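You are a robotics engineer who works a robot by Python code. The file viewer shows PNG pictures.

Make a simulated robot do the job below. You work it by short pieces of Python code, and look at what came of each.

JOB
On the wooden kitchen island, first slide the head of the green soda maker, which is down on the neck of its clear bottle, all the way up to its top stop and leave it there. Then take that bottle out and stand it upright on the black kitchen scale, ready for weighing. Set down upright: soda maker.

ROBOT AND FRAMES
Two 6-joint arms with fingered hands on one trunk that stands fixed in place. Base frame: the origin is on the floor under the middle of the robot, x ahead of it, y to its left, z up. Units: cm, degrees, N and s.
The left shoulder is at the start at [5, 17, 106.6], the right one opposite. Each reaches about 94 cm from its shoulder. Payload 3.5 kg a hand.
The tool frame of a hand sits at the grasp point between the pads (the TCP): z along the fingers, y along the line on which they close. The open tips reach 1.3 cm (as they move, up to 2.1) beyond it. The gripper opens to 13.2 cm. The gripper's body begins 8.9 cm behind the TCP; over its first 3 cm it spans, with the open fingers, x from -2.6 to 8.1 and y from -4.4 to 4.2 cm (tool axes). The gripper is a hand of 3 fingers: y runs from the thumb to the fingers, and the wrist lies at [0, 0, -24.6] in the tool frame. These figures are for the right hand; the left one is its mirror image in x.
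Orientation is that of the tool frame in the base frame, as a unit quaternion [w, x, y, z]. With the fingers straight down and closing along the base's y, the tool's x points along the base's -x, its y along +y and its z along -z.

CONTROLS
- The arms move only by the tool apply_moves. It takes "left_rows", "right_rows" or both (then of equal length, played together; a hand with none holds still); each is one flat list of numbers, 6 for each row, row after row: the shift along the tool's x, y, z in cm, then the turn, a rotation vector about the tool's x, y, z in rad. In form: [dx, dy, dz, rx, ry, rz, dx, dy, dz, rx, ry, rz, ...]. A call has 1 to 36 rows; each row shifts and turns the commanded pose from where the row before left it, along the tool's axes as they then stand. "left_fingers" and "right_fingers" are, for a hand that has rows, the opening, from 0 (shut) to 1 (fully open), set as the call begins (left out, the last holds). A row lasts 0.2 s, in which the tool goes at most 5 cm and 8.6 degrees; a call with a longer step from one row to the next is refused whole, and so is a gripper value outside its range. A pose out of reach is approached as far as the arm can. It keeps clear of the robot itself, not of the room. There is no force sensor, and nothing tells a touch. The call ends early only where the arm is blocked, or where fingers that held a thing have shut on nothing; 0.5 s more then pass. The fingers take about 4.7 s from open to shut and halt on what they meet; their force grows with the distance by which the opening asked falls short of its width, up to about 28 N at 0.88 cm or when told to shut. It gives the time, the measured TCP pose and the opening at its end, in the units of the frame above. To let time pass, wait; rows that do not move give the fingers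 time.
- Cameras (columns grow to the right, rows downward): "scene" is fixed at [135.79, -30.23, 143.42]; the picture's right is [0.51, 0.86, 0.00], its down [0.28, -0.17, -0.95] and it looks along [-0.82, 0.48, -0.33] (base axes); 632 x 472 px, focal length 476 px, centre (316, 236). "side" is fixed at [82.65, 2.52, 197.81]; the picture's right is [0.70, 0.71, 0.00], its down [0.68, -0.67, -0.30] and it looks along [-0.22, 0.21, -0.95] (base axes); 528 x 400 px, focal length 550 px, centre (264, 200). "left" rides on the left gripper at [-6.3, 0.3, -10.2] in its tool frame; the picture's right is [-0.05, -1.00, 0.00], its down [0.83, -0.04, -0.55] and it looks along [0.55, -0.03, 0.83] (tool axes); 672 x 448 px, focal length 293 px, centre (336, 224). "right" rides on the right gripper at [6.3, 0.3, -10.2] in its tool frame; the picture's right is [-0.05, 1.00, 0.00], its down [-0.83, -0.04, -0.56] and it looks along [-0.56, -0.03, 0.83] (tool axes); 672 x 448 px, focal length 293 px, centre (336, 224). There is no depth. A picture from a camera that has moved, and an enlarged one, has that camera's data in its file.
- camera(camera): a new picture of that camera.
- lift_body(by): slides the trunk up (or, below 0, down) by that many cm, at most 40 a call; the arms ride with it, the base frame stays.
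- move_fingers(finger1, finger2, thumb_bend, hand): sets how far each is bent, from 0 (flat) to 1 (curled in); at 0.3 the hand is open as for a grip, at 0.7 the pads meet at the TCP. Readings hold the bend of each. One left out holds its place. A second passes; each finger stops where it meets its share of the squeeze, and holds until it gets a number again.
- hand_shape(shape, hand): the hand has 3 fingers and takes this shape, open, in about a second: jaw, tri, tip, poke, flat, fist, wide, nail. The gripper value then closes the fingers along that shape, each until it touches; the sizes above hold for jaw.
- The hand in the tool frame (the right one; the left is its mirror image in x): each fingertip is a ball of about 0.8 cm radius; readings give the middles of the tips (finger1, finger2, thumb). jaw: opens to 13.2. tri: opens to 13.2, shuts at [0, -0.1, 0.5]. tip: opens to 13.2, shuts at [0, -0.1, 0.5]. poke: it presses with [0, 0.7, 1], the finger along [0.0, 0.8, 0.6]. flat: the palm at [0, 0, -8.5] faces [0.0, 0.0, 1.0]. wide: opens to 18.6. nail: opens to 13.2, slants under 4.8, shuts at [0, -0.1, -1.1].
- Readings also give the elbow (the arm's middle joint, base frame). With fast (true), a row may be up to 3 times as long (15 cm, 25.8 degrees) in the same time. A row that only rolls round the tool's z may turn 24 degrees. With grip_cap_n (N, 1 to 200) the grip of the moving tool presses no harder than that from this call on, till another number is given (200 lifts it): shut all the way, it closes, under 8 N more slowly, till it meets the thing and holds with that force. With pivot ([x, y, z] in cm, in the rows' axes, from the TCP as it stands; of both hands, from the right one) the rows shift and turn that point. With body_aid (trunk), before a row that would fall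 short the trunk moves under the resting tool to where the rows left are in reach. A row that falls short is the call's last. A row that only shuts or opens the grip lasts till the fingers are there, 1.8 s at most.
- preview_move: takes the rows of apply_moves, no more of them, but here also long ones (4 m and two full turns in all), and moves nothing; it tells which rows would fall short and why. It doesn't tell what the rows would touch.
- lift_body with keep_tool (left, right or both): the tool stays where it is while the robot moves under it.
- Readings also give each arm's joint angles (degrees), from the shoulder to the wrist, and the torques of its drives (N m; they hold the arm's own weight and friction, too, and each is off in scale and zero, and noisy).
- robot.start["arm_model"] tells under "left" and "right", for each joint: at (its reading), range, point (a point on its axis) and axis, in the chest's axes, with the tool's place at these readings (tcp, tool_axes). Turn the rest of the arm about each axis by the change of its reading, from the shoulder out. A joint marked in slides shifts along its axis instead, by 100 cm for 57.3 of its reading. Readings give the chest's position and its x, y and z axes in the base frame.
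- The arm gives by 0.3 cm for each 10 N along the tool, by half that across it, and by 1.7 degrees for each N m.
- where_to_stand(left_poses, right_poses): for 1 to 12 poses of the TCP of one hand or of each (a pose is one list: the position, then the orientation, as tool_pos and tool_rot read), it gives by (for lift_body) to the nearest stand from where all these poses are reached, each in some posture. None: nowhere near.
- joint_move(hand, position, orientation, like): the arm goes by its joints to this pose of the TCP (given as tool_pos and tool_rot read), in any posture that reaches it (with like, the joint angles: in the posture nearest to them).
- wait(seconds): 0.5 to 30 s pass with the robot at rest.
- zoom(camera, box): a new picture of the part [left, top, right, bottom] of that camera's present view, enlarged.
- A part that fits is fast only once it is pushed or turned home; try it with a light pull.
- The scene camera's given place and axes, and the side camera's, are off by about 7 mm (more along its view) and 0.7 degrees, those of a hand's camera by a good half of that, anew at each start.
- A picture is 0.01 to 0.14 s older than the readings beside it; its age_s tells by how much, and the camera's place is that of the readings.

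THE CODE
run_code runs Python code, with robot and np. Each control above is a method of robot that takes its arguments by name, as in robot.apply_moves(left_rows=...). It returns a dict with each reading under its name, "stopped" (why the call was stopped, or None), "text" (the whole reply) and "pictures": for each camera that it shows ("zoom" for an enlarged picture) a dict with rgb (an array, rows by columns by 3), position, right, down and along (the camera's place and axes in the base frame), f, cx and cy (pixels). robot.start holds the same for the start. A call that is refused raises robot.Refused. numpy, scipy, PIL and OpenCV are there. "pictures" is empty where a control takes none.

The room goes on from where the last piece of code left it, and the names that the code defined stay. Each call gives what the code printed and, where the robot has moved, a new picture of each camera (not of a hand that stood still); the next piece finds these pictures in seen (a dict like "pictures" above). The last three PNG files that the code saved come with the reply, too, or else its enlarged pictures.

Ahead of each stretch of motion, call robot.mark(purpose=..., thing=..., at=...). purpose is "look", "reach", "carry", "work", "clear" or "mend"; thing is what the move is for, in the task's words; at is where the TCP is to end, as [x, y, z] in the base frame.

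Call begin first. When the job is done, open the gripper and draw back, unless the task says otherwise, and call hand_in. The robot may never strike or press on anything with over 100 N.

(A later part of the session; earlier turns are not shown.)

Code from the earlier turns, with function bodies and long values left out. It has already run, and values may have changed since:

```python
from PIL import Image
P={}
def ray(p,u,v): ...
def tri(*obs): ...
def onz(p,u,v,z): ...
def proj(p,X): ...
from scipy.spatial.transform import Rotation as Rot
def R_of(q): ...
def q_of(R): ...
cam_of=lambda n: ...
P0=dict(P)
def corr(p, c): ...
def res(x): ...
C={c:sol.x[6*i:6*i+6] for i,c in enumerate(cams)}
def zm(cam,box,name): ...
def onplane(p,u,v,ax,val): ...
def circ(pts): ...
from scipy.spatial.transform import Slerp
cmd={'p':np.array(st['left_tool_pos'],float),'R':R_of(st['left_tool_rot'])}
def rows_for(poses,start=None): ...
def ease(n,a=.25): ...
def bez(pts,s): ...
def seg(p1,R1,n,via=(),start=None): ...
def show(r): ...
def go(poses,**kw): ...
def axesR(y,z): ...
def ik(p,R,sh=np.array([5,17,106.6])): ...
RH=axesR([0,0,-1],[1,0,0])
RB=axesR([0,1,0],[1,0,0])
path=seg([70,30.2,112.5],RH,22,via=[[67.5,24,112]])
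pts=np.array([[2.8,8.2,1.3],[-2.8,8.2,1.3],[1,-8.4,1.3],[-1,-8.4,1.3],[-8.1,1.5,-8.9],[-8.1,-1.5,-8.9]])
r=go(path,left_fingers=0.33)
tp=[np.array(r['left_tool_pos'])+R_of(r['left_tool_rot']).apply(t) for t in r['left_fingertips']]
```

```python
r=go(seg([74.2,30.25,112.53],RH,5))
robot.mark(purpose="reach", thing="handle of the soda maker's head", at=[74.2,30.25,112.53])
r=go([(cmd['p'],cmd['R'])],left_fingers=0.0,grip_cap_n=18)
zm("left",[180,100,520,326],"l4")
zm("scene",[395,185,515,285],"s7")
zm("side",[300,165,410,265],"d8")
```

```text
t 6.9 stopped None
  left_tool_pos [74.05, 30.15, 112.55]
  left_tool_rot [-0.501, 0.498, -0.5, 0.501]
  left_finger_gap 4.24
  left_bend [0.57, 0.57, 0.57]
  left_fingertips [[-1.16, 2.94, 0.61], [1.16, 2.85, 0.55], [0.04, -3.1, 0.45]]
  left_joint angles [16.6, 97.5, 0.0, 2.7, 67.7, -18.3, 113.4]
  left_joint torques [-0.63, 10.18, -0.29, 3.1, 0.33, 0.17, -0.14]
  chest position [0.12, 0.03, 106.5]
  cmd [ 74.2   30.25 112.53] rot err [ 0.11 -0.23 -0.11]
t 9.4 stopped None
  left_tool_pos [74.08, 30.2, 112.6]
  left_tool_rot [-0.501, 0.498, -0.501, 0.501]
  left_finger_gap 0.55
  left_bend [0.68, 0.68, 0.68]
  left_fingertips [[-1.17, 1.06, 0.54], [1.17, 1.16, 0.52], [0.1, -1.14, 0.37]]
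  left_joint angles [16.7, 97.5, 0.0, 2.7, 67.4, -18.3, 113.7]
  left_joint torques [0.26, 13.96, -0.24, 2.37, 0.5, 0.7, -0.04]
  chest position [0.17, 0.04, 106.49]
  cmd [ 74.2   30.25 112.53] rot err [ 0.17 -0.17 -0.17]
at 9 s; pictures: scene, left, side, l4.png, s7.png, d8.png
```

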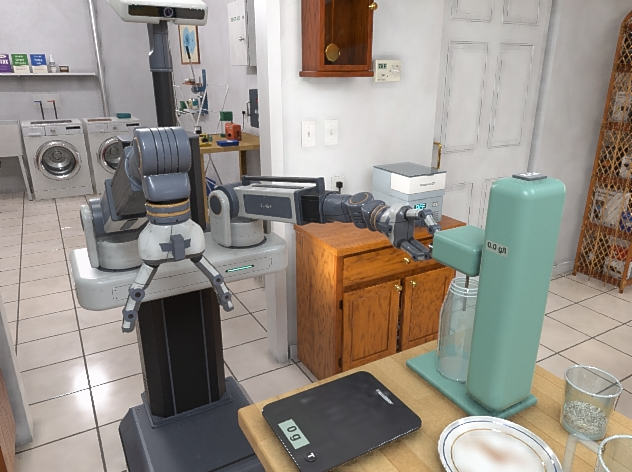

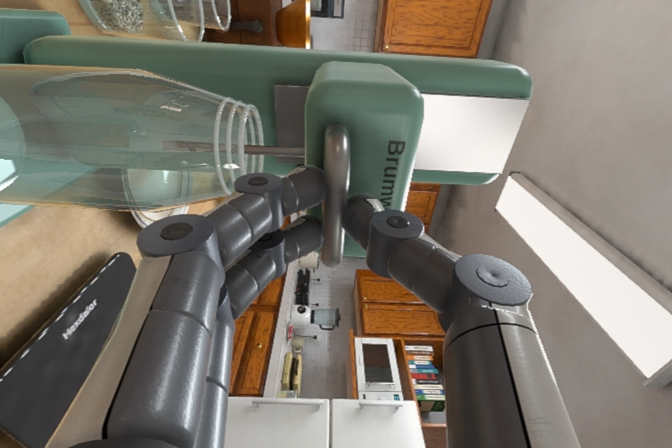

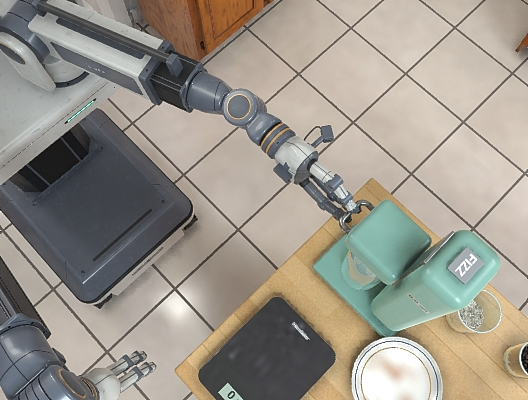

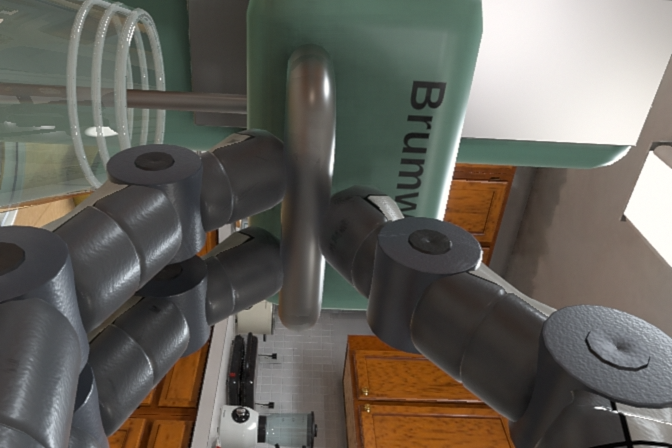

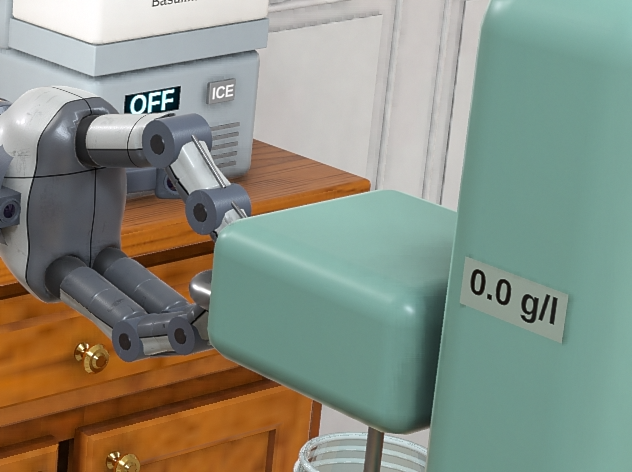

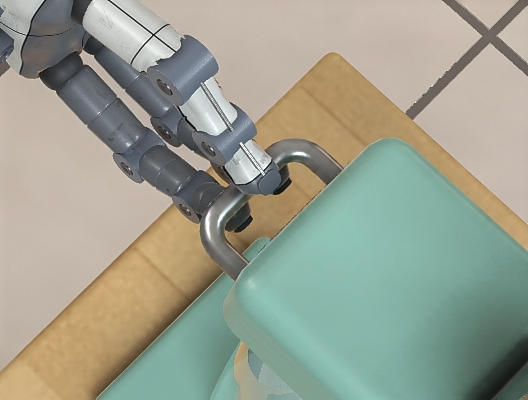

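```python
import cv2
def gray(p): return cv2.GaussianBlur(cv2.cvtColor(p['rgb'],cv2.COLOR_RGB2GRAY).astype(np.float32),(0,0),1.2)
def match(ref,cur,box):
    t=gray(ref)[box[1]:box[3],box[0]:box[2]]
    m=cv2.matchTemplate(gray(cur),t,cv2.TM_CCOEFF_NORMED);_,mx,_,(x,y)=cv2.minMaxLoc(m)
    sub=lambda a,b,c:(a-c)/(2*(a-2*b+c))
    dx=sub(*m[y,x-1:x+2]) if 0<x<m.shape[1]-1 else 0;dy=sub(*m[y-1:y+2,x]) if 0<y<m.shape[0]-1 else 0
    return np.array([x+dx-box[0],y+dy-box[1]]),mx
def col_shift():
    p=robot.zoom(camera="side", box=[400,215,510,325])["pictures"]["zoom"]
    d,mx=match(P0['d3'],p,(235,115,370,250))
    s=onz('d3',303+d[0],182+d[1],128.5)-onz('d3',303,182,128.5)
    print('  column top shift',s[:2].round(2),round(mx,2));return np.linalg.norm(s)
col_shift()
robot.mark(purpose="work", thing="head of the soda maker", at=[74.2,30.25,121])
r=go(seg([74.2,30.25,114.0],RH,4))
if col_shift()<0.4:
    r=go(seg([74.2,30.25,119.0],RH,8))
    col_shift()
zm("scene",[395,165,535,305],"s8")
```

```text
column top shift [0. 0.] 1.0
t 10.5 stopped None
  left_tool_pos [74.07, 30.14, 113.8]
  left_tool_rot [-0.501, 0.498, -0.501, 0.501]
  left_finger_gap 0.53
  left_bend [0.68, 0.68, 0.68]
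  left_fingertips [[-1.17, 1.06, 0.54], [1.19, 1.14, 0.55], [0.01, -0.99, 0.26]]
  left_joint angles [16.7, 99.2, 0.0, 2.8, 62.7, -19.1, 118.6]
  left_joint torques [0.31, 16.33, -0.23, 3.77, 0.75, 1.41, -0.07]
  chest position [0.22, -0.07, 106.55]
  cmd [ 74.2   30.25 114.  ] rot err [ 0.17 -0.17 -0.17]
  column top shift [0. 0.] 1.0
t 12.4 stopped None
  left_tool_pos [74.12, 30.21, 119.01]
  left_tool_rot [0.5, -0.498, 0.501, -0.5]
  left_finger_gap 0.55
  left_bend [0.68, 0.68, 0.68]
  left_fingertips [[-1.17, 1.06, 0.54], [1.19, 1.14, 0.55], [0.01, -0.99, 0.26]]
  left_joint angles [16.7, 105.3, 0.0, 3.4, 49.4, -22.5, 132.8]
  left_joint torques [0.38, 16.27, -0.31, 7.62, 0.71, 2.1, -0.07]
  chest position [0.21, -0.07, 106.55]
  cmd [ 74.2   30.25 119.  ] rot err [ 0.17 -0.06 -0.17]
  column top shift [0. 0.] 1.0
at 12 s; pictures: scene, left, side, s8.png
```

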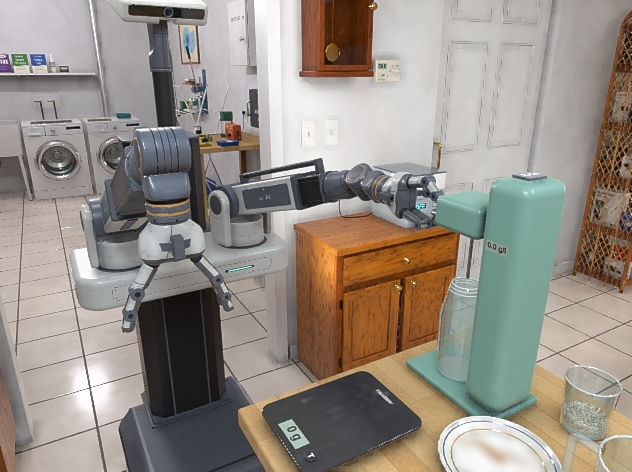

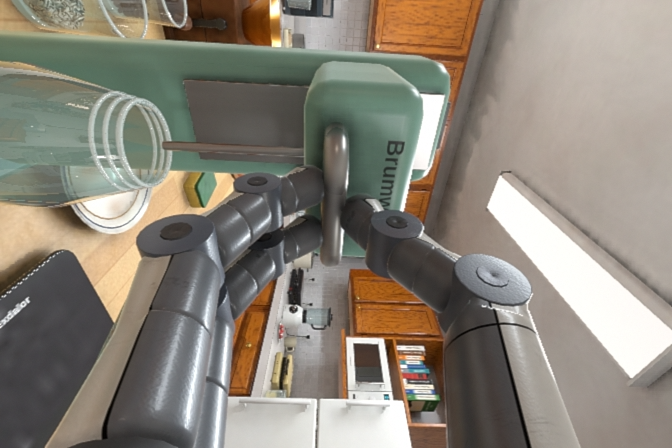

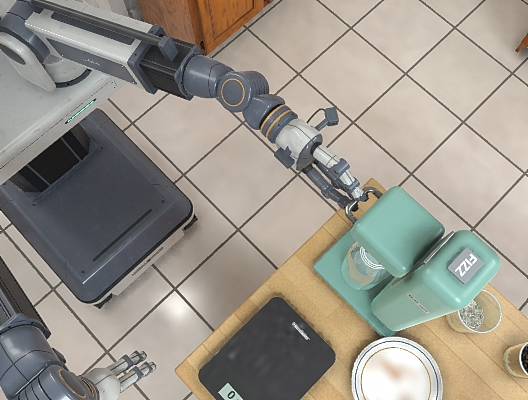

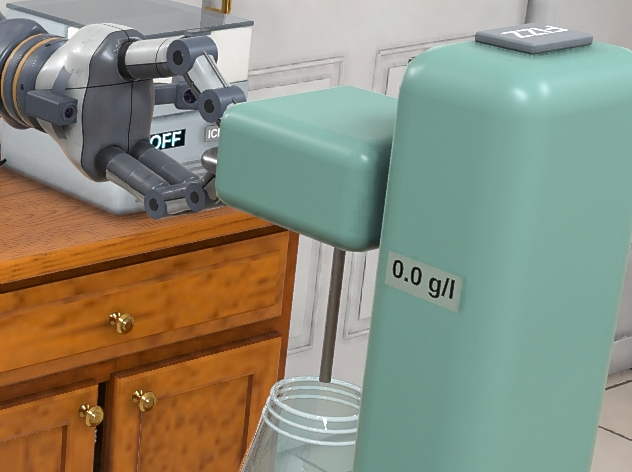

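```python
def head_z():
    p=robot.zoom(camera="scene", box=[395,165,535,305])["pictures"]["zoom"]
    d,mx=match(P0['s8'],p,(300,125,385,200))
    dz=onplane('s8',363+d[0],158+d[1],1,26.1)-onplane('s8',363,158,1,26.1)
    print('  head shift',dz.round(2),round(mx,2));return dz[2]
robot.mark(purpose="work", thing="head of the soda maker", at=[74.2,30.25,121.5])
for z in (120.0,120.6,121.2,121.8,122.4,123.0):
    r=go(seg([74.2,30.25,z],RH,2))
    s=col_shift();h=head_z()
    if s>0.06 or r['left_joint torques'][1]>19.5 or r['stopped'] or (z-119-h)>0.3: break
zm("scene",[395,165,535,305],"s9")
```

```text
t 13.2 stopped None
  left_tool_pos [74.17, 30.1, 120.21]
  left_tool_rot [0.5, -0.498, 0.501, -0.5]
  left_finger_gap 0.55
  left_bend [0.68, 0.68, 0.68]
  left_fingertips [[-1.17, 1.06, 0.54], [1.19, 1.14, 0.55], [0.01, -0.99, 0.26]]
  left_joint angles [16.7, 106.5, 0.0, 3.6, 47.2, -23.4, 135.2]
  left_joint torques [0.43, 16.42, -0.33, 8.0, 0.7, 2.18, -0.08]
  chest position [0.22, -0.07, 106.55]
  cmd [ 74.2   30.25 120.  ] rot err [ 0.17 -0.06 -0.17]
  column top shift [0. 0.] 1.0
  head shift [0.02 0.   1.1 ] 1.0
t 13.9 stopped None
  left_tool_pos [74.12, 30.16, 120.57]
  left_tool_rot [-0.501, 0.498, -0.501, 0.501]
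  left_finger_gap 0.55
  left_bend [0.68, 0.68, 0.68]
  left_fingertips [[-1.17, 1.06, 0.54], [1.19, 1.14, 0.55], [0.01, -0.99, 0.26]]
  left_joint angles [16.7, 107.1, 0.0, 3.6, 46.2, -23.7, 136.3]
  left_joint torques [-0.35, 16.5, -0.28, 6.34, 0.77, 1.98, -0.06]
  chest position [0.23, -0.05, 106.55]
  cmd [ 74.2   30.25 120.6 ] rot err [ 0.17 -0.17 -0.17]
  column top shift [-0.01  0.  ] 1.0
  head shift [0.04 0.   1.58] 0.99
t 14.6 stopped None
  left_tool_pos [74.1, 30.29, 121.23]
  left_tool_rot [-0.501, 0.498, -0.501, 0.501]
  left_finger_gap 0.55
  left_bend [0.68, 0.68, 0.68]
  left_fingertips [[-1.17, 1.06, 0.54], [1.19, 1.14, 0.55], [0.01, -0.99, 0.26]]
  left_joint angles [16.7, 107.8, 0.0, 3.7, 45.0, -24.2, 137.6]
  left_joint torques [-0.21, 16.68, -0.39, 7.27, 0.74, 2.03, -0.06]
  chest position [0.23, -0.05, 106.55]
  cmd [ 74.2   30.25 121.2 ] rot err [ 0.17 -0.17 -0.17]
  column top shift [-0.01  0.  ] 1.0
  head shift [0.07 0.   2.18] 0.98
t 15.3 stopped None
  left_tool_pos [74.17, 30.39, 121.94]
  left_tool_rot [-0.501, 0.498, -0.501, 0.501]
  left_finger_gap 0.5
  left_bend [0.68, 0.68, 0.68]
  left_fingertips [[-1.17, 1.06, 0.54], [1.19, 1.14, 0.55], [0.01, -0.99, 0.26]]
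  left_joint angles [16.7, 108.5, 0.0, 3.8, 44.1, -24.8, 138.6]
  left_joint torques [0.32, 16.38, -0.38, 8.98, 0.65, 2.19, -0.05]
  chest position [0.22, -0.07, 106.55]
  cmd [ 74.2   30.25 121.8 ] rot err [ 0.17 -0.17 -0.17]
  column top shift [-0.01  0.  ] 1.0
  head shift [0.08 0.   2.8 ] 0.97
t 16.0 stopped None
  left_tool_pos [73.94, 30.25, 122.44]
  left_tool_rot [0.5, -0.498, 0.501, -0.5]
  left_finger_gap 0.49
  left_bend [0.68, 0.68, 0.68]
  left_fingertips [[-1.17, 1.06, 0.54], [1.19, 1.14, 0.55], [0.01, -0.99, 0.26]]
  left_joint angles [16.7, 109.2, 0.0, 3.9, 42.9, -25.2, 139.9]
  left_joint torques [-0.27, 16.56, -0.21, 8.67, 0.71, 2.09, -0.03]
  chest position [0.23, -0.05, 106.55]
  cmd [ 74.2   30.25 122.4 ] rot err [ 0.17 -0.06 -0.17]
  column top shift [-0.01  0.  ] 1.0
  head shift [0.11 0.   3.34] 0.94
t 16.7 stopped None
  left_tool_pos [74.18, 30.21, 122.83]
  left_tool_rot [0.499, -0.499, 0.503, -0.499]
  left_finger_gap 0.41
  left_bend [0.67, 0.67, 0.69]
  left_fingertips [[-1.21, 1.28, 0.59], [1.22, 1.14, 0.55], [-0.03, -0.9, 0.28]]
  left_joint angles [16.7, 109.7, 0.0, 4.0, 41.9, -25.8, 140.9]
  left_joint torques [-0.28, 21.4, -0.22, 10.12, 1.17, 3.37, -0.05]
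  chest position [0.26, 0.05, 106.48]
  cmd [ 74.2   30.25 123.  ] rot err [ 0.23  0.23 -0.23]
  column top shift [0.16 0.01] 1.0
  head shift [0.28 0.   3.47] 0.93
at 17 s; pictures: scene, left, side, s9.png
```

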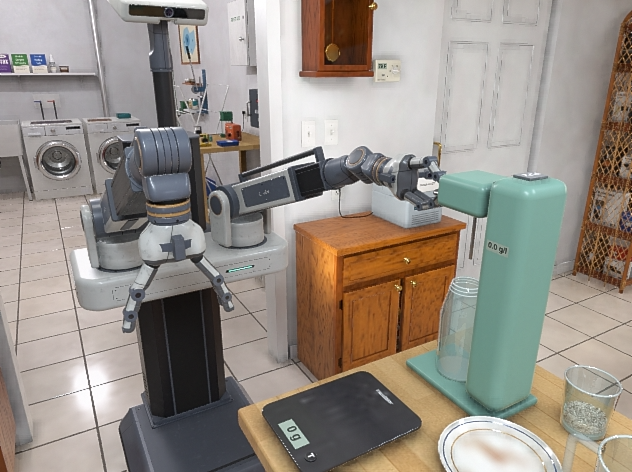

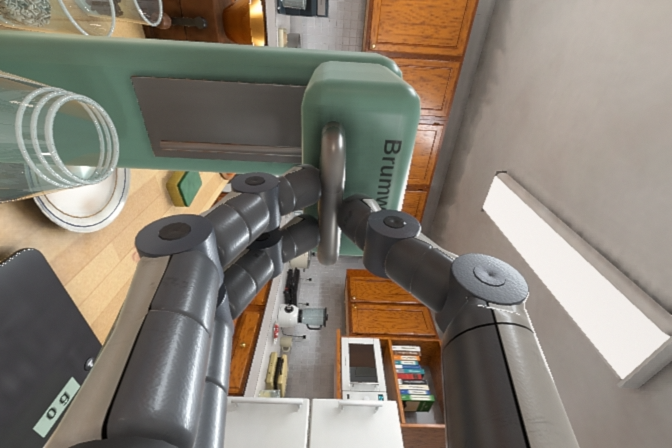

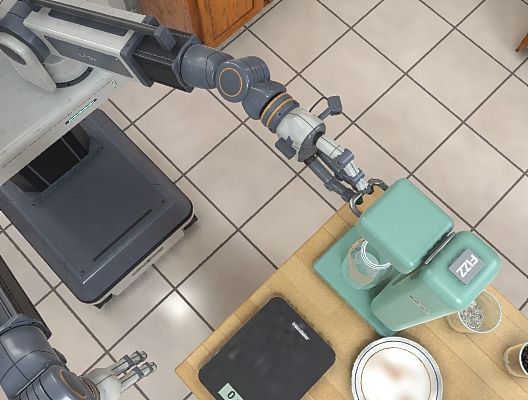

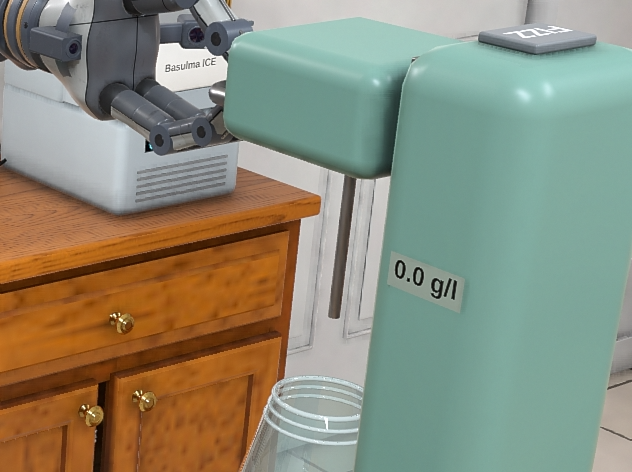

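```python
print('tip now',onplane('s9',334,317,1,30.1),'before',onplane('s8',325,381,1,30.1))
robot.mark(purpose="clear", thing="head of the soda maker", at=[70,30.2,122.8])
r=go([(cmd['p'],cmd['R'])],left_fingers=0.3)
col_shift();head_z()
zm("scene",[395,165,535,305],"s10")
zm("side",[340,185,510,315],"d9")
zm("left",[100,20,480,274],"l5")
```

```text
tip now [ 82.2  30.1 112.1] before [ 82.08  30.1  108.45]
t 18.4 stopped None
  left_tool_pos [73.96, 30.06, 123.13]
  left_tool_rot [-0.501, 0.497, -0.5, 0.502]
  left_finger_gap 4.11
  left_bend [0.58, 0.58, 0.58]
  left_fingertips [[-1.14, 2.91, 0.52], [1.16, 2.79, 0.43], [0.04, -2.73, 0.4]]
  left_joint angles [16.7, 109.8, 0.0, 4.0, 42.3, -25.5, 140.6]
  left_joint torques [-0.89, 10.43, -0.27, 8.76, 0.25, 0.5, -0.09]
  chest position [0.16, -0.0, 106.5]
  cmd [ 74.2   30.25 123.  ] rot err [ 0.11 -0.34 -0.23]
  column top shift [-0.02  0.  ] 1.0
  head shift [0.11 0.   3.44] 0.93
at 18 s; pictures: scene, left, side, s10.png, d9.png, l5.png
```

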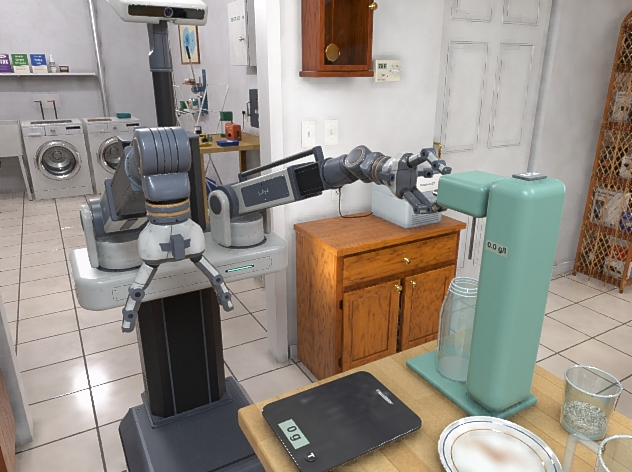

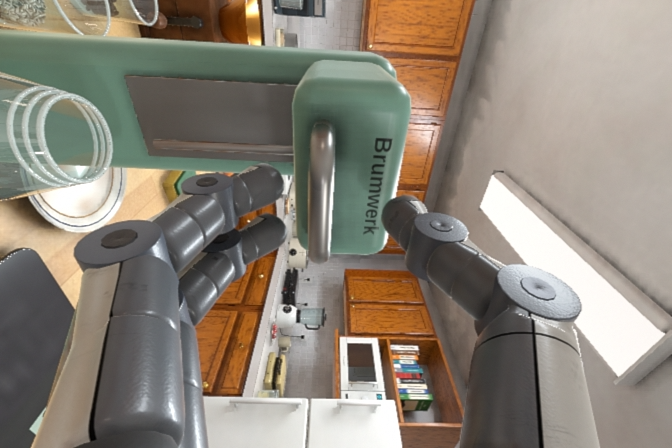

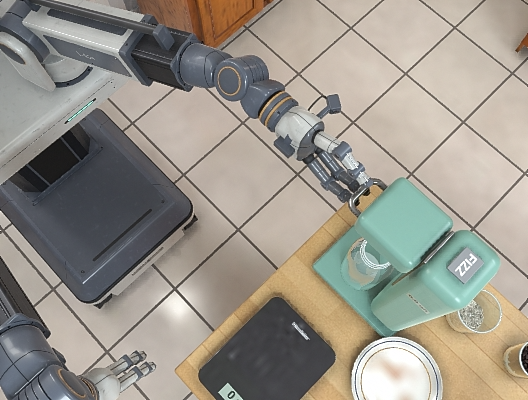

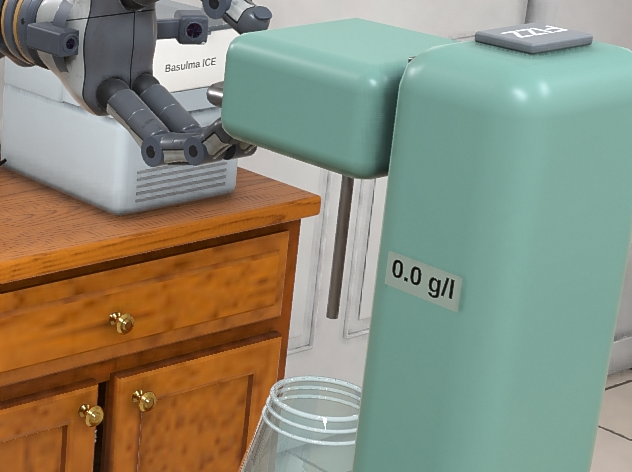

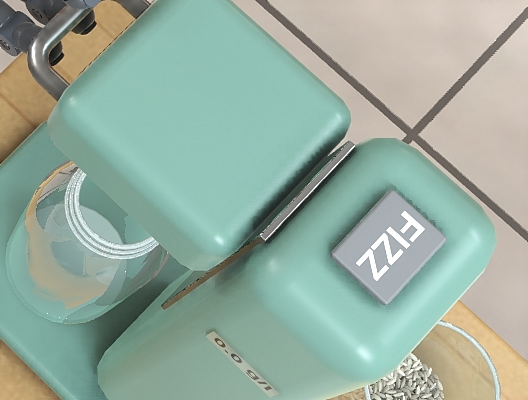

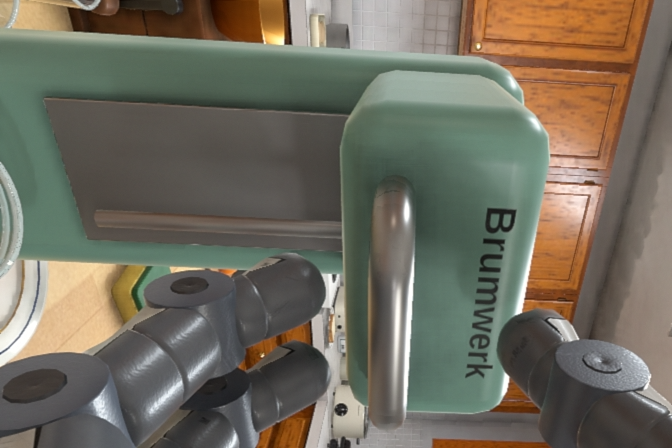

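```python
def smooth(x): x=np.clip(x,0,1);return x*x*(3-2*x)
def curve(pieces,n,a=.25):
    pts=np.vstack([[bez(c,s) for s in np.linspace(0,1,100)] for c in pieces])
    L=np.r_[0,np.cumsum(np.linalg.norm(np.diff(pts,axis=0),axis=1))]
    ss=ease(n,a)
    return [np.array([np.interp(s*L[-1],L,pts[:,i]) for i in range(3)]) for s in ss],ss
p0=cmd['p']
ps,ss=curve([[p0,[71,30.25,123],[70.4,30.25,123],[70.4,30.25,119]],[[70.4,30.25,119],[70.4,30.2,106],[70.4,30.1,97.5],[75.5,30.1,97.5]]],22)
sl=Slerp([0,1],Rot.concatenate([RH,RB]))
rs=np.r_[np.zeros(4),ease(18)]
path=[(p,sl(min(1,s))) for p,s in zip(ps,rs)]
for p,R in path:
    W=p+R.apply(pts);print(p.round(1),ik(p,R),W[:4,0].max().round(1),W[:4,2].max().round(1),W[:4,2].min().round(1))
pv=robot.preview_move(left_rows=rows_for(path));print(pv['text'])
if 'every row is in reach' in pv['text']:
    robot.mark(purpose="reach", thing="clear bottle", at=[82.3,30.1,97.5])
    r=go(path,left_fingers=1.0)
    col_shift();head_z()
    zm("side",[300,175,440,305],"d10")
```

```text
[ 74.   30.3 123. ] [ 16.6 109.5  49.1  41.8 -25.4 141.1] 75.3 131.4 114.8
[ 73.3  30.2 123. ] [ 16.9 109.8  48.5  41.9 -25.8 141.1] 74.6 131.4 114.8
[ 72.1  30.2 122.9] [ 17.3 110.1  47.5  42.2 -26.3 140.9] 73.4 131.3 114.7
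[ 70.9  30.2 122.3] [ 17.8 109.9  46.1  43.3 -26.4 139.8] 72.2 130.7 114.1
[ 70.5  30.2 120.7] [ 18.  108.2  45.2  46.  -25.4 135.8] 71.8 129.2 112.5
[ 70.4  30.2 119. ] [ 18.  106.2  44.7  49.4 -24.  129.1] 71.7 127.5 110.7
[ 70.4  30.2 117.3] [ 18.  104.1  44.2  53.2 -22.7 120.3] 71.7 125.8 108.8
[ 70.4  30.2 115.6] [ 18.  101.9  43.8  57.5 -21.4 109.8] 71.7 124.0 107.0
[ 70.4  30.2 113.9] [ 18.   99.7  43.5  62.5 -20.3  98.4] 71.7 122.2 105.3
[ 70.4  30.2 112.2] [ 17.9  97.5  43.3  68.  -19.4  86.4] 71.7 120.2 103.7
[ 70.5  30.2 110.6] [ 17.9  95.3  43.1  74.2 -18.6  73.9] 71.8 118.2 102.1
[ 70.5  30.2 108.9] [ 17.9  93.   43.1  80.8 -18.1  60.8] 71.8 116.0 100.7
[ 70.6  30.2 107.2] [ 17.8  90.7  43.1  87.7 -17.8  47.4] 71.9 113.8 99.4
[ 70.8  30.2 105.5] [ 17.7  88.5  43.2  94.7 -17.8  34. ] 72.1 111.5 98.1
[ 71.   30.2 103.8] [ 17.6  86.3  43.5 101.5 -18.   20.7] 72.3 109.2 97.0
[ 71.3  30.1 102.1] [ 17.5  84.1  43.9 107.9 -18.4   7.9] 72.6 106.8 95.9
[ 71.8  30.1 100.5] [ 17.3  82.1  44.6 113.8 -18.9  -4.3] 73.1 104.4 95.0
[72.5 30.1 99.1] [ 17.   80.5  45.5 118.5 -19.4 -15.4] 73.8 102.1 94.3
[73.5 30.1 98.1] [ 16.6  79.4  46.6 121.6 -19.6 -24.3] 74.8 100.3 94.0
[74.6 30.1 97.6] [ 16.2  79.1  47.7 122.9 -19.5 -30.4] 75.9 99.8 94.2
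[75.3 30.1 97.5] [ 16.   79.2  48.4 123.2 -19.3 -33.7] 76.6 100.2 94.6
[75.5 30.1 97.5] [ 15.9  79.2  48.6 123.3 -19.2 -34.8] 76.8 100.3 94.7
every row is in reach
left fingertips at the last pose, as now bent (base frame): [[75.9, 33.0, 98.8], [75.9, 32.9, 96.4], [75.8, 27.3, 97.6]]
t 23.2 stopped None
  left_tool_pos [75.22, 30.13, 97.77]
  left_tool_rot [0.71, 0.001, 0.705, -0.002]
  left_finger_gap 13.17
  left_bend [0.3, 0.3, 0.27]
  left_fingertips [[-1.15, 7.39, 0.67], [1.24, 7.43, 0.46], [-0.02, -7.62, 0.41]]
  left_joint angles [16.1, 79.3, 0.0, 3.6, 123.5, -19.7, -34.9]
  left_joint torques [-0.77, 11.12, -0.25, -4.53, 0.17, -0.84, -0.03]
  chest position [0.16, -0.0, 106.5]
  cmd [75.5 30.1 97.5] rot err [-0.08 -0.4  -0.24]
  column top shift [-0.02  0.  ] 1.0
  head shift [0.11 0.   3.44] 0.93
at 23 s; pictures: scene, left, side, d10.png
```

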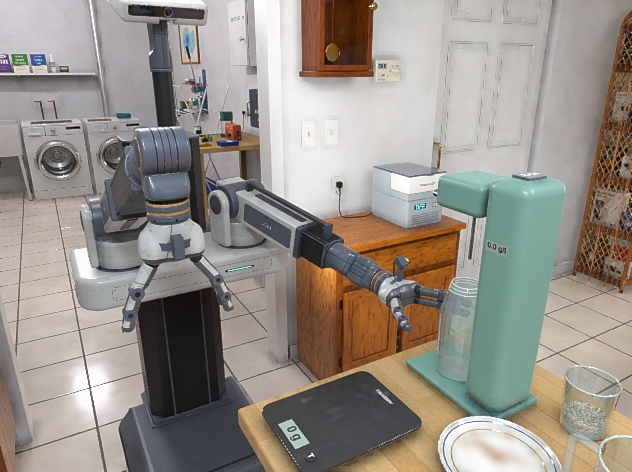

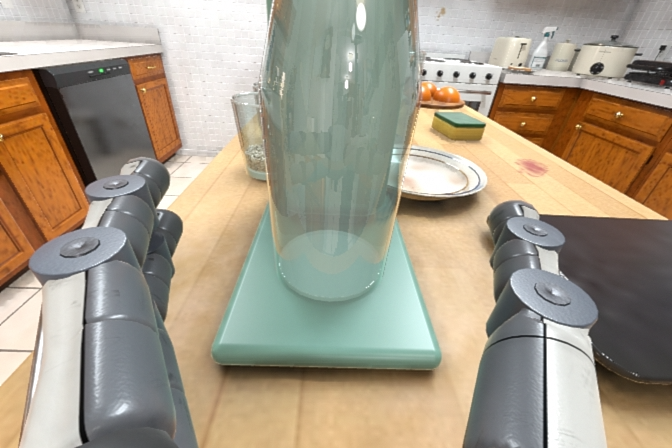

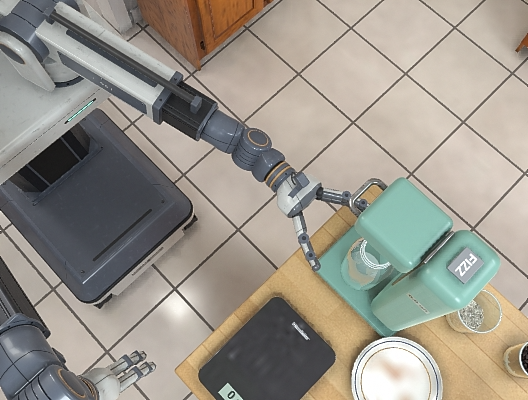

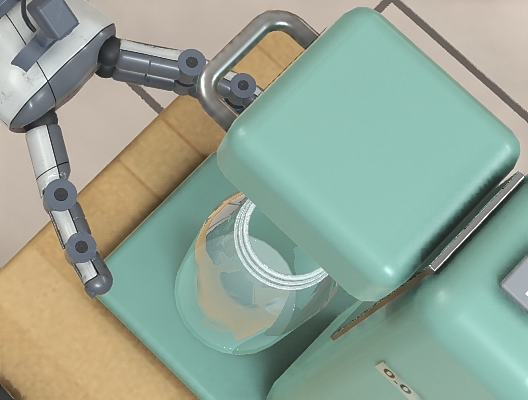

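```python
p=zm("left",[180,170,480,370],"l6")
img=p['rgb'].copy()
th=np.linspace(0,2*np.pi,60)
for z,col in ((89.4,(255,0,0)),):
    for uv in proj(p,np.c_[82+4*np.cos(th),30.1+4*np.sin(th),np.full(60,z)]): cv2.circle(img,tuple(int(round(a)) for a in uv),1,col,-1)
Image.fromarray(img).save('ov.png')
P['lfull']=corr(seen['left'],C['left'])
for u,v in [(259,85),(421,90),(272,220),(394,222)]:
    c,d=ray('lfull',u,v);t=((np.array([82,30.1])-c[:2])@d[:2])/(d[:2]@d[:2]);x=c+t*d;print(x.round(2),np.linalg.norm(x[:2]-[82,30.1]).round(2))
zm("left",[480,190,672,400],"l7")
```

```text
[ 81.04  34.3  101.55] 4.31
[ 80.93  26.26 101.76] 3.99
[81.09 34.21 93.57] 4.21
[80.97 26.33 93.89] 3.91
at 23 s; pictures: l6.png, ov.png, l7.png
```

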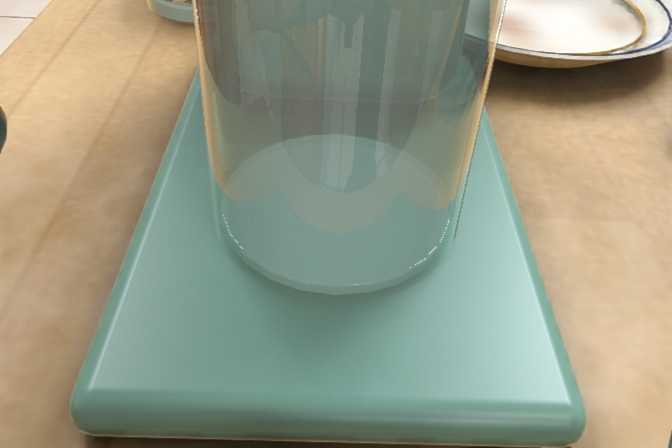

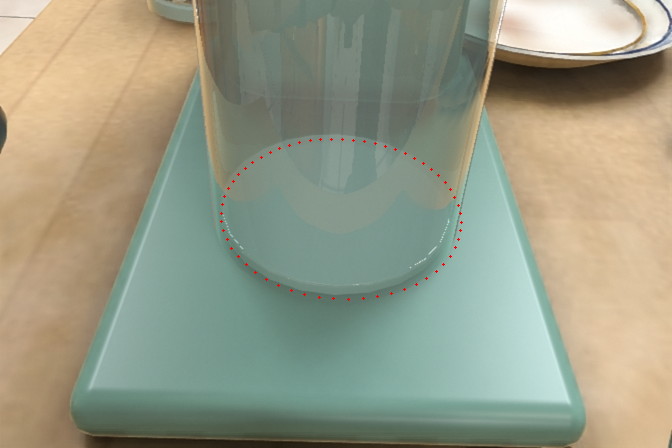

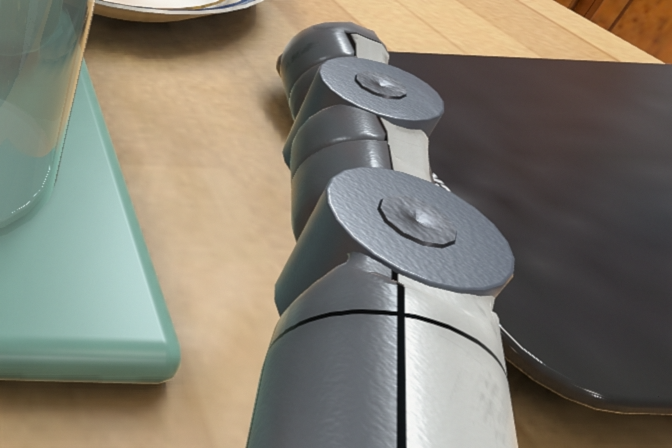

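```python
robot.mark(purpose="reach", thing="clear bottle", at=[82.5,30.2,97.4])
r=go(seg([82.5,30.2,97.4],RB,7),left_fingers=0.85)
r=go([(cmd['p'],cmd['R'])],left_fingers=0.0,grip_cap_n=16)
col_shift();head_z()
zm("side",[300,175,440,305],"d11")
zm("scene",[385,250,535,400],"s11")
```

```text
t 25.6 stopped None
  left_tool_pos [82.39, 30.26, 97.6]
  left_tool_rot [0.709, 0.0, 0.705, -0.002]
  left_finger_gap 11.14
  left_bend [0.36, 0.36, 0.37]
  left_fingertips [[-1.21, 6.43, 0.6], [1.18, 6.28, 0.51], [0.02, -6.51, 0.43]]
  left_joint angles [14.1, 80.6, 0.0, 7.4, 123.8, -17.3, -34.8]
  left_joint torques [-0.98, 11.95, -0.31, -3.65, 0.28, -0.88, -0.11]
  chest position [0.18, -0.0, 106.5]
  cmd [82.5 30.2 97.4] rot err [-0.16 -0.32 -0.16]
t 28.2 stopped None
  left_tool_pos [82.39, 30.24, 97.6]
  left_tool_rot [0.709, 0.0, 0.705, -0.002]
  left_finger_gap 7.25
  left_bend [0.48, 0.49, 0.48]
  left_fingertips [[-1.22, 4.39, 0.48], [1.19, 4.36, 0.5], [0.02, -4.62, 0.4]]
  left_joint angles [14.1, 80.6, 0.0, 7.4, 123.8, -17.3, -34.8]
  left_joint torques [-0.63, 12.5, -0.28, -3.5, 0.22, -0.82, -0.07]
  chest position [0.18, -0.0, 106.5]
  cmd [82.5 30.2 97.4] rot err [-0.16 -0.32 -0.16]
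  column top shift [-0.02  0.  ] 1.0
  head shift [0.11 0.   3.43] 0.93
at 28 s; pictures: scene, left, side, d11.png, s11.png
```

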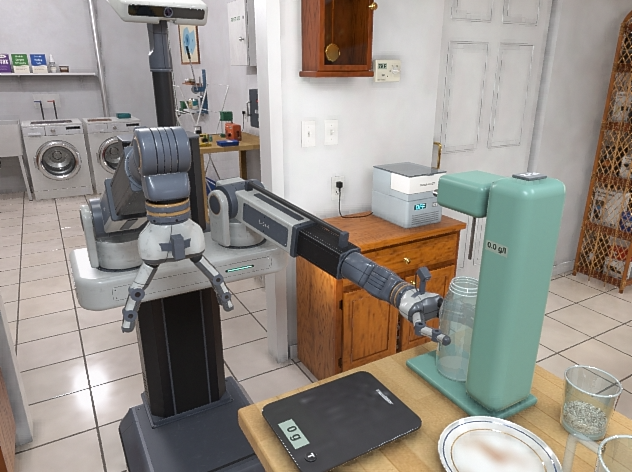

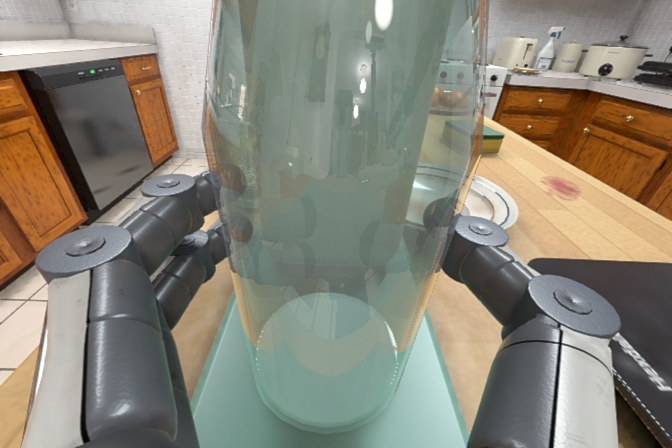

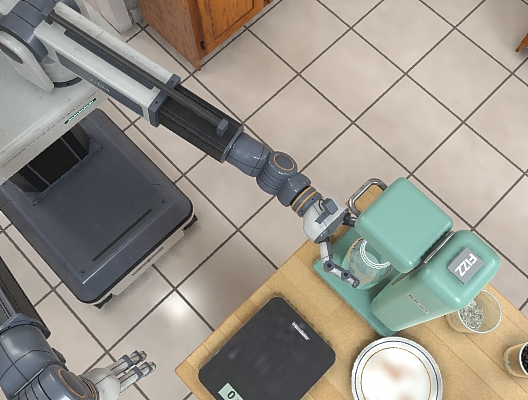

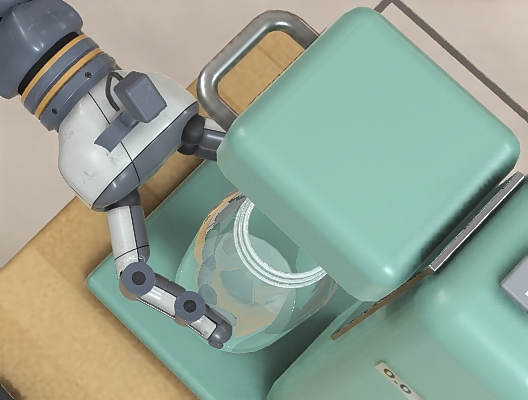

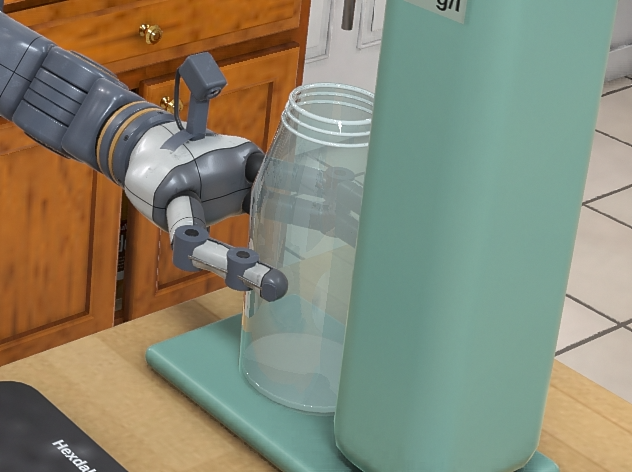

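```python
robot.mark(purpose="carry", thing="clear bottle", at=[82.8,4.4,97.9])
ref_hand=seen['left']
r=go(seg([81.0,30.0,99.6],RB,5,via=[[82.5,30.2,99.2]]))
col_shift();head_z()
zm("scene",[385,250,535,400],"s12")
```

```text
t 29.6 stopped None
  left_tool_pos [80.79, 29.84, 99.68]
  left_tool_rot [0.709, 0.0, 0.705, -0.002]
  left_finger_gap 7.24
  left_bend [0.48, 0.49, 0.48]
  left_fingertips [[-1.22, 4.39, 0.48], [1.19, 4.36, 0.5], [0.02, -4.62, 0.4]]
  left_joint angles [14.3, 82.6, 0.0, 6.4, 118.0, -16.4, -28.7]
  left_joint torques [-0.46, 12.77, -0.31, -3.18, 0.22, -0.99, -0.02]
  chest position [0.18, -0.0, 106.5]
  cmd [81.  30.  99.6] rot err [-0.16 -0.32 -0.16]
  column top shift [-0.02  0.  ] 1.0
  head shift [0.11 0.   3.44] 0.93
at 30 s; pictures: scene, left, side, s12.png
```

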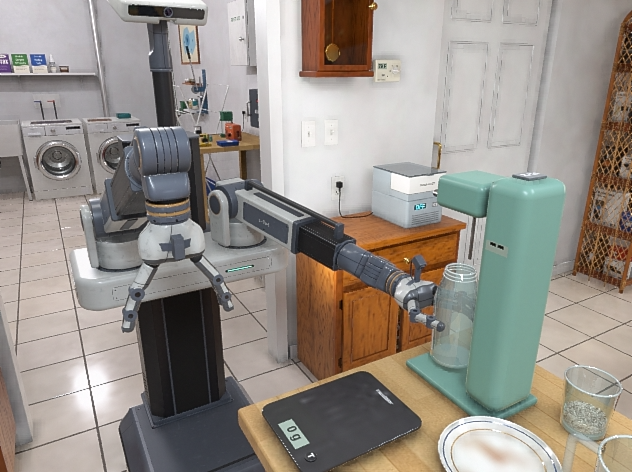

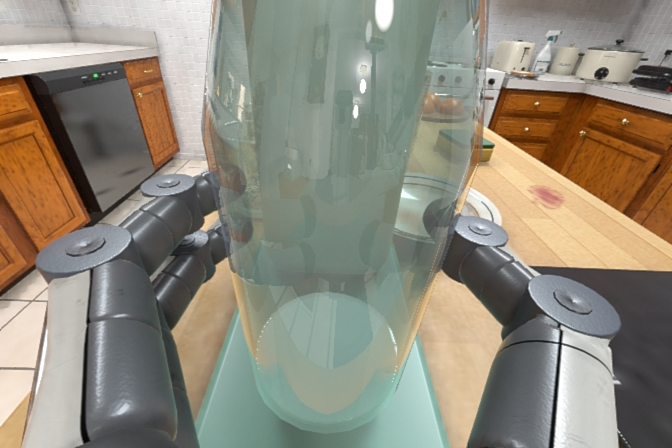

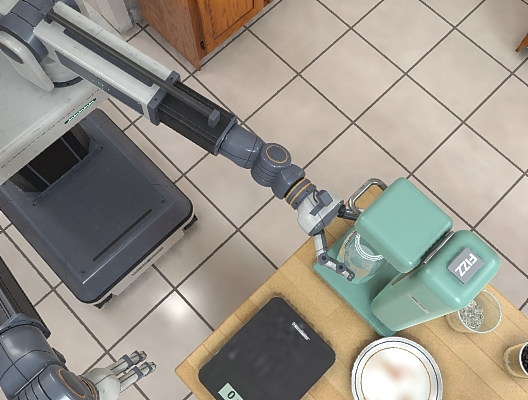

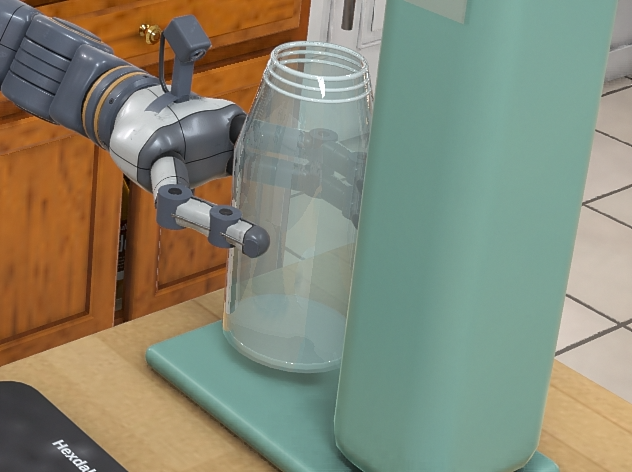

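```python
RS=Rot.from_euler('z',-20,degrees=True)*RB
path=seg([82.8,4.2,98.9],RS,14,via=[[77.5,27,99.6],[82,5,103.5]])
for p,R in path: print(p.round(1),ik(p,R))
pv=robot.preview_move(left_rows=rows_for(path));print(pv['text'])
if 'every row is in reach' in pv['text']:
    robot.mark(purpose="carry", thing="clear bottle", at=[82.8,4.2,97.8])
    r=go(path)
    col_shift();head_z()
    zm("scene",[250,270,450,472],"s13")
    zm("side",[160,270,360,400],"d13")
```

```text
[80.8 29.8 99.6] [ 14.2  82.5  53.3 116.7 -16.4 -27.7]
[80.4 29.  99.7] [ 14.   82.4  52.8 115.4 -17.2 -26.4]
[79.9 27.5 99.8] [ 13.1  82.5  52.1 114.1 -17.8 -25.2]
[ 79.7  25.1 100.1] [ 11.5  82.8  51.6 113.4 -17.8 -24.4]
[ 79.7  22.4 100.4] [  9.3  83.1  51.3 113.1 -17.2 -24.1]
[ 79.9  19.4 100.7] [  6.7  83.4  51.3 113.2 -16.3 -24.1]
[ 80.3  16.3 101. ] [  4.   83.7  51.5 113.7 -15.3 -24.5]
[ 80.7  13.2 101.1] [  1.3  83.9  52.  114.4 -14.4 -25.1]
[ 81.2  10.3 101.1] [ -1.   84.   52.6 115.2 -13.8 -25.9]
[ 81.8   7.9 100.9] [ -2.9  83.9  53.4 116.  -13.7 -26.7]
[ 82.2   5.9 100.5] [ -4.2  83.5  54.2 116.6 -14.3 -27.3]
[82.6  4.7 99.8] [ -4.7  82.9  54.9 116.8 -15.5 -27.7]
[82.7  4.3 99.2] [ -4.7  82.3  55.3 116.8 -16.8 -27.8]
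[82.8  4.2 98.9] [ -4.6  82.   55.4 116.8 -17.3 -27.8]
every row is in reach
left fingertips at the last pose, as now bent (base frame): [[84.7, 8.2, 100.2], [84.6, 8.1, 97.8], [81.5, -0.3, 99.0]]
t 32.9 stopped None
  left_tool_pos [82.72, 4.22, 98.92]
  left_tool_rot [0.697, 0.123, 0.695, -0.122]
  left_finger_gap 7.24
  left_bend [0.48, 0.49, 0.48]
  left_fingertips [[-1.22, 4.39, 0.48], [1.19, 4.36, 0.5], [0.02, -4.62, 0.4]]
  left_joint angles [-4.6, 82.1, 0.0, 7.5, 117.4, -17.4, -28.5]
  left_joint torques [-0.65, 13.09, -0.18, -3.16, 0.4, -0.99, -0.12]
  chest position [0.18, -0.03, 106.5]
  cmd [82.8  4.2 98.9] rot err [ 0.05 -0.17  0.04]
  column top shift [-0.02  0.  ] 1.0
  head shift [0.11 0.   3.43] 0.93
at 33 s; pictures: scene, left, side, s13.png, d13.png
```

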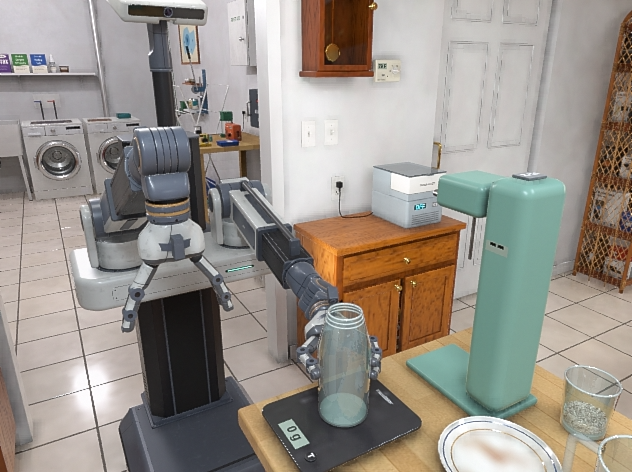

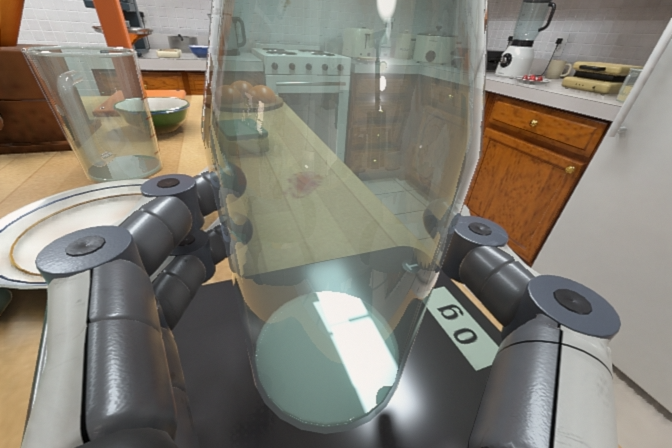

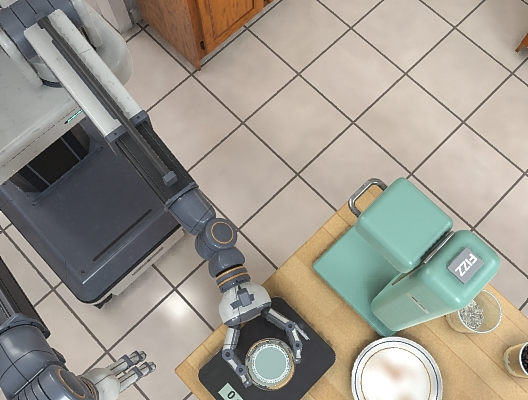

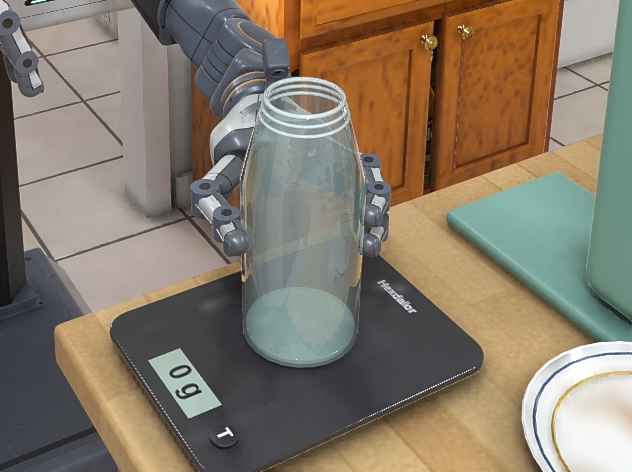

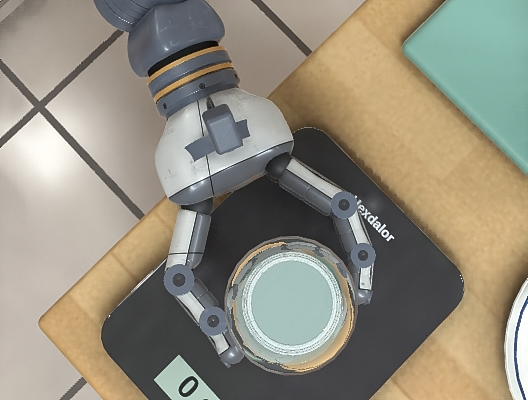

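```python
print('mouth',tri(('s13',305,97),('d13',292,304)))
print('foot',[ (z,circ([onz('s13',u,v,z) for u,v in [(245,335),(258,354),(280,365),(305,367),(335,360),(355,340)]])) for z in (90.4,90.7,91)])
r=go(seg([82.8,4.2,97.95],RS,4))
zm("scene",[250,270,450,472],"s14")
```

```text
mouth (array([ 82.3 ,   4.35, 108.88]), [0.05, 0.05])
foot [(90.4, array([81.87,  4.58,  3.95])), (90.7, array([82.17,  4.38,  3.93])), (91, array([82.48,  4.18,  3.9 ]))]
t 33.9 stopped None
  left_tool_pos [82.64, 4.33, 97.97]
  left_tool_rot [0.698, 0.122, 0.695, -0.122]
  left_finger_gap 7.24
  left_bend [0.48, 0.49, 0.48]
  left_fingertips [[-1.22, 4.39, 0.48], [1.19, 4.36, 0.5], [0.02, -4.62, 0.4]]
  left_joint angles [-4.5, 81.2, 0.0, 7.6, 119.8, -17.9, -31.1]
  left_joint torques [-0.82, 13.05, -0.22, -3.22, 0.36, -0.97, -0.07]
  chest position [0.19, -0.03, 106.5]
  cmd [82.8   4.2  97.95] rot err [-0.04 -0.24  0.13]
at 34 s; pictures: scene, left, side, s14.png
```

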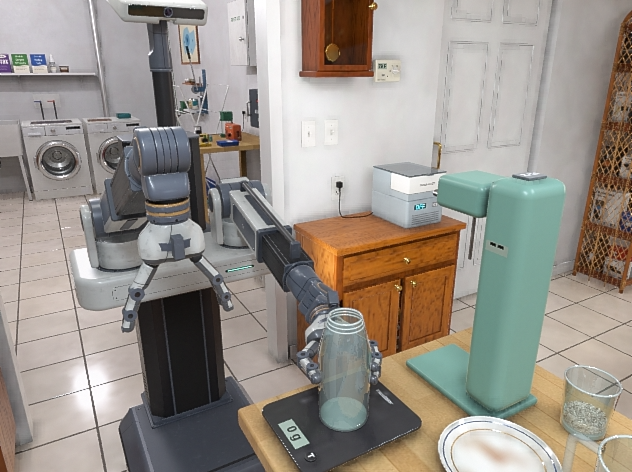

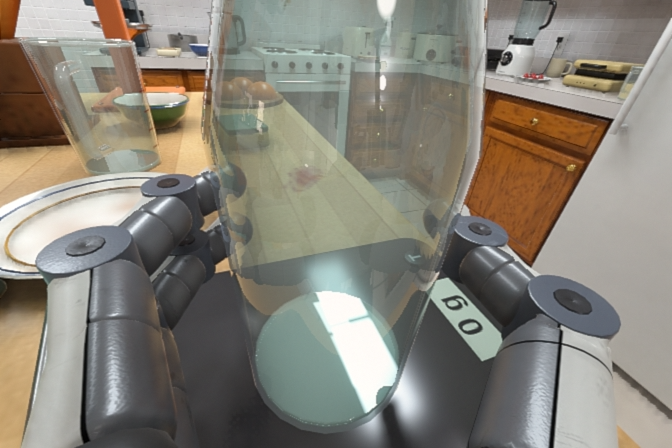

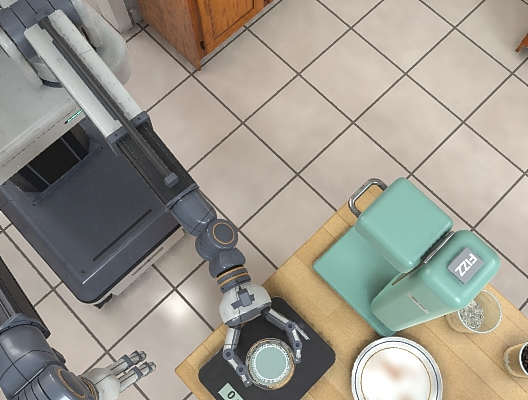

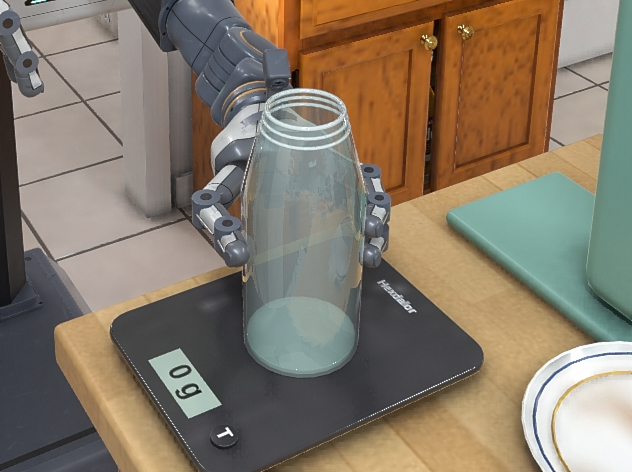

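```python
r=go(seg([82.8,4.2,97.7],RS,2))
zm("scene",[250,270,450,472],"s15")
```

```text
t 34.6 stopped None
  left_tool_pos [82.68, 4.14, 97.89]
  left_tool_rot [0.698, 0.122, 0.695, -0.123]
  left_finger_gap 7.24
  left_bend [0.48, 0.49, 0.48]
  left_fingertips [[-1.22, 4.39, 0.48], [1.19, 4.36, 0.5], [0.02, -4.62, 0.4]]
  left_joint angles [-4.6, 81.0, 0.0, 7.6, 120.5, -18.0, -31.7]
  left_joint torques [-0.52, 9.85, -0.22, -2.87, 0.01, -0.4, -0.1]
  chest position [0.15, -0.03, 106.51]
  cmd [82.8  4.2 97.7] rot err [-0.12 -0.23  0.05]
at 35 s; pictures: scene, left, side, s15.png
```

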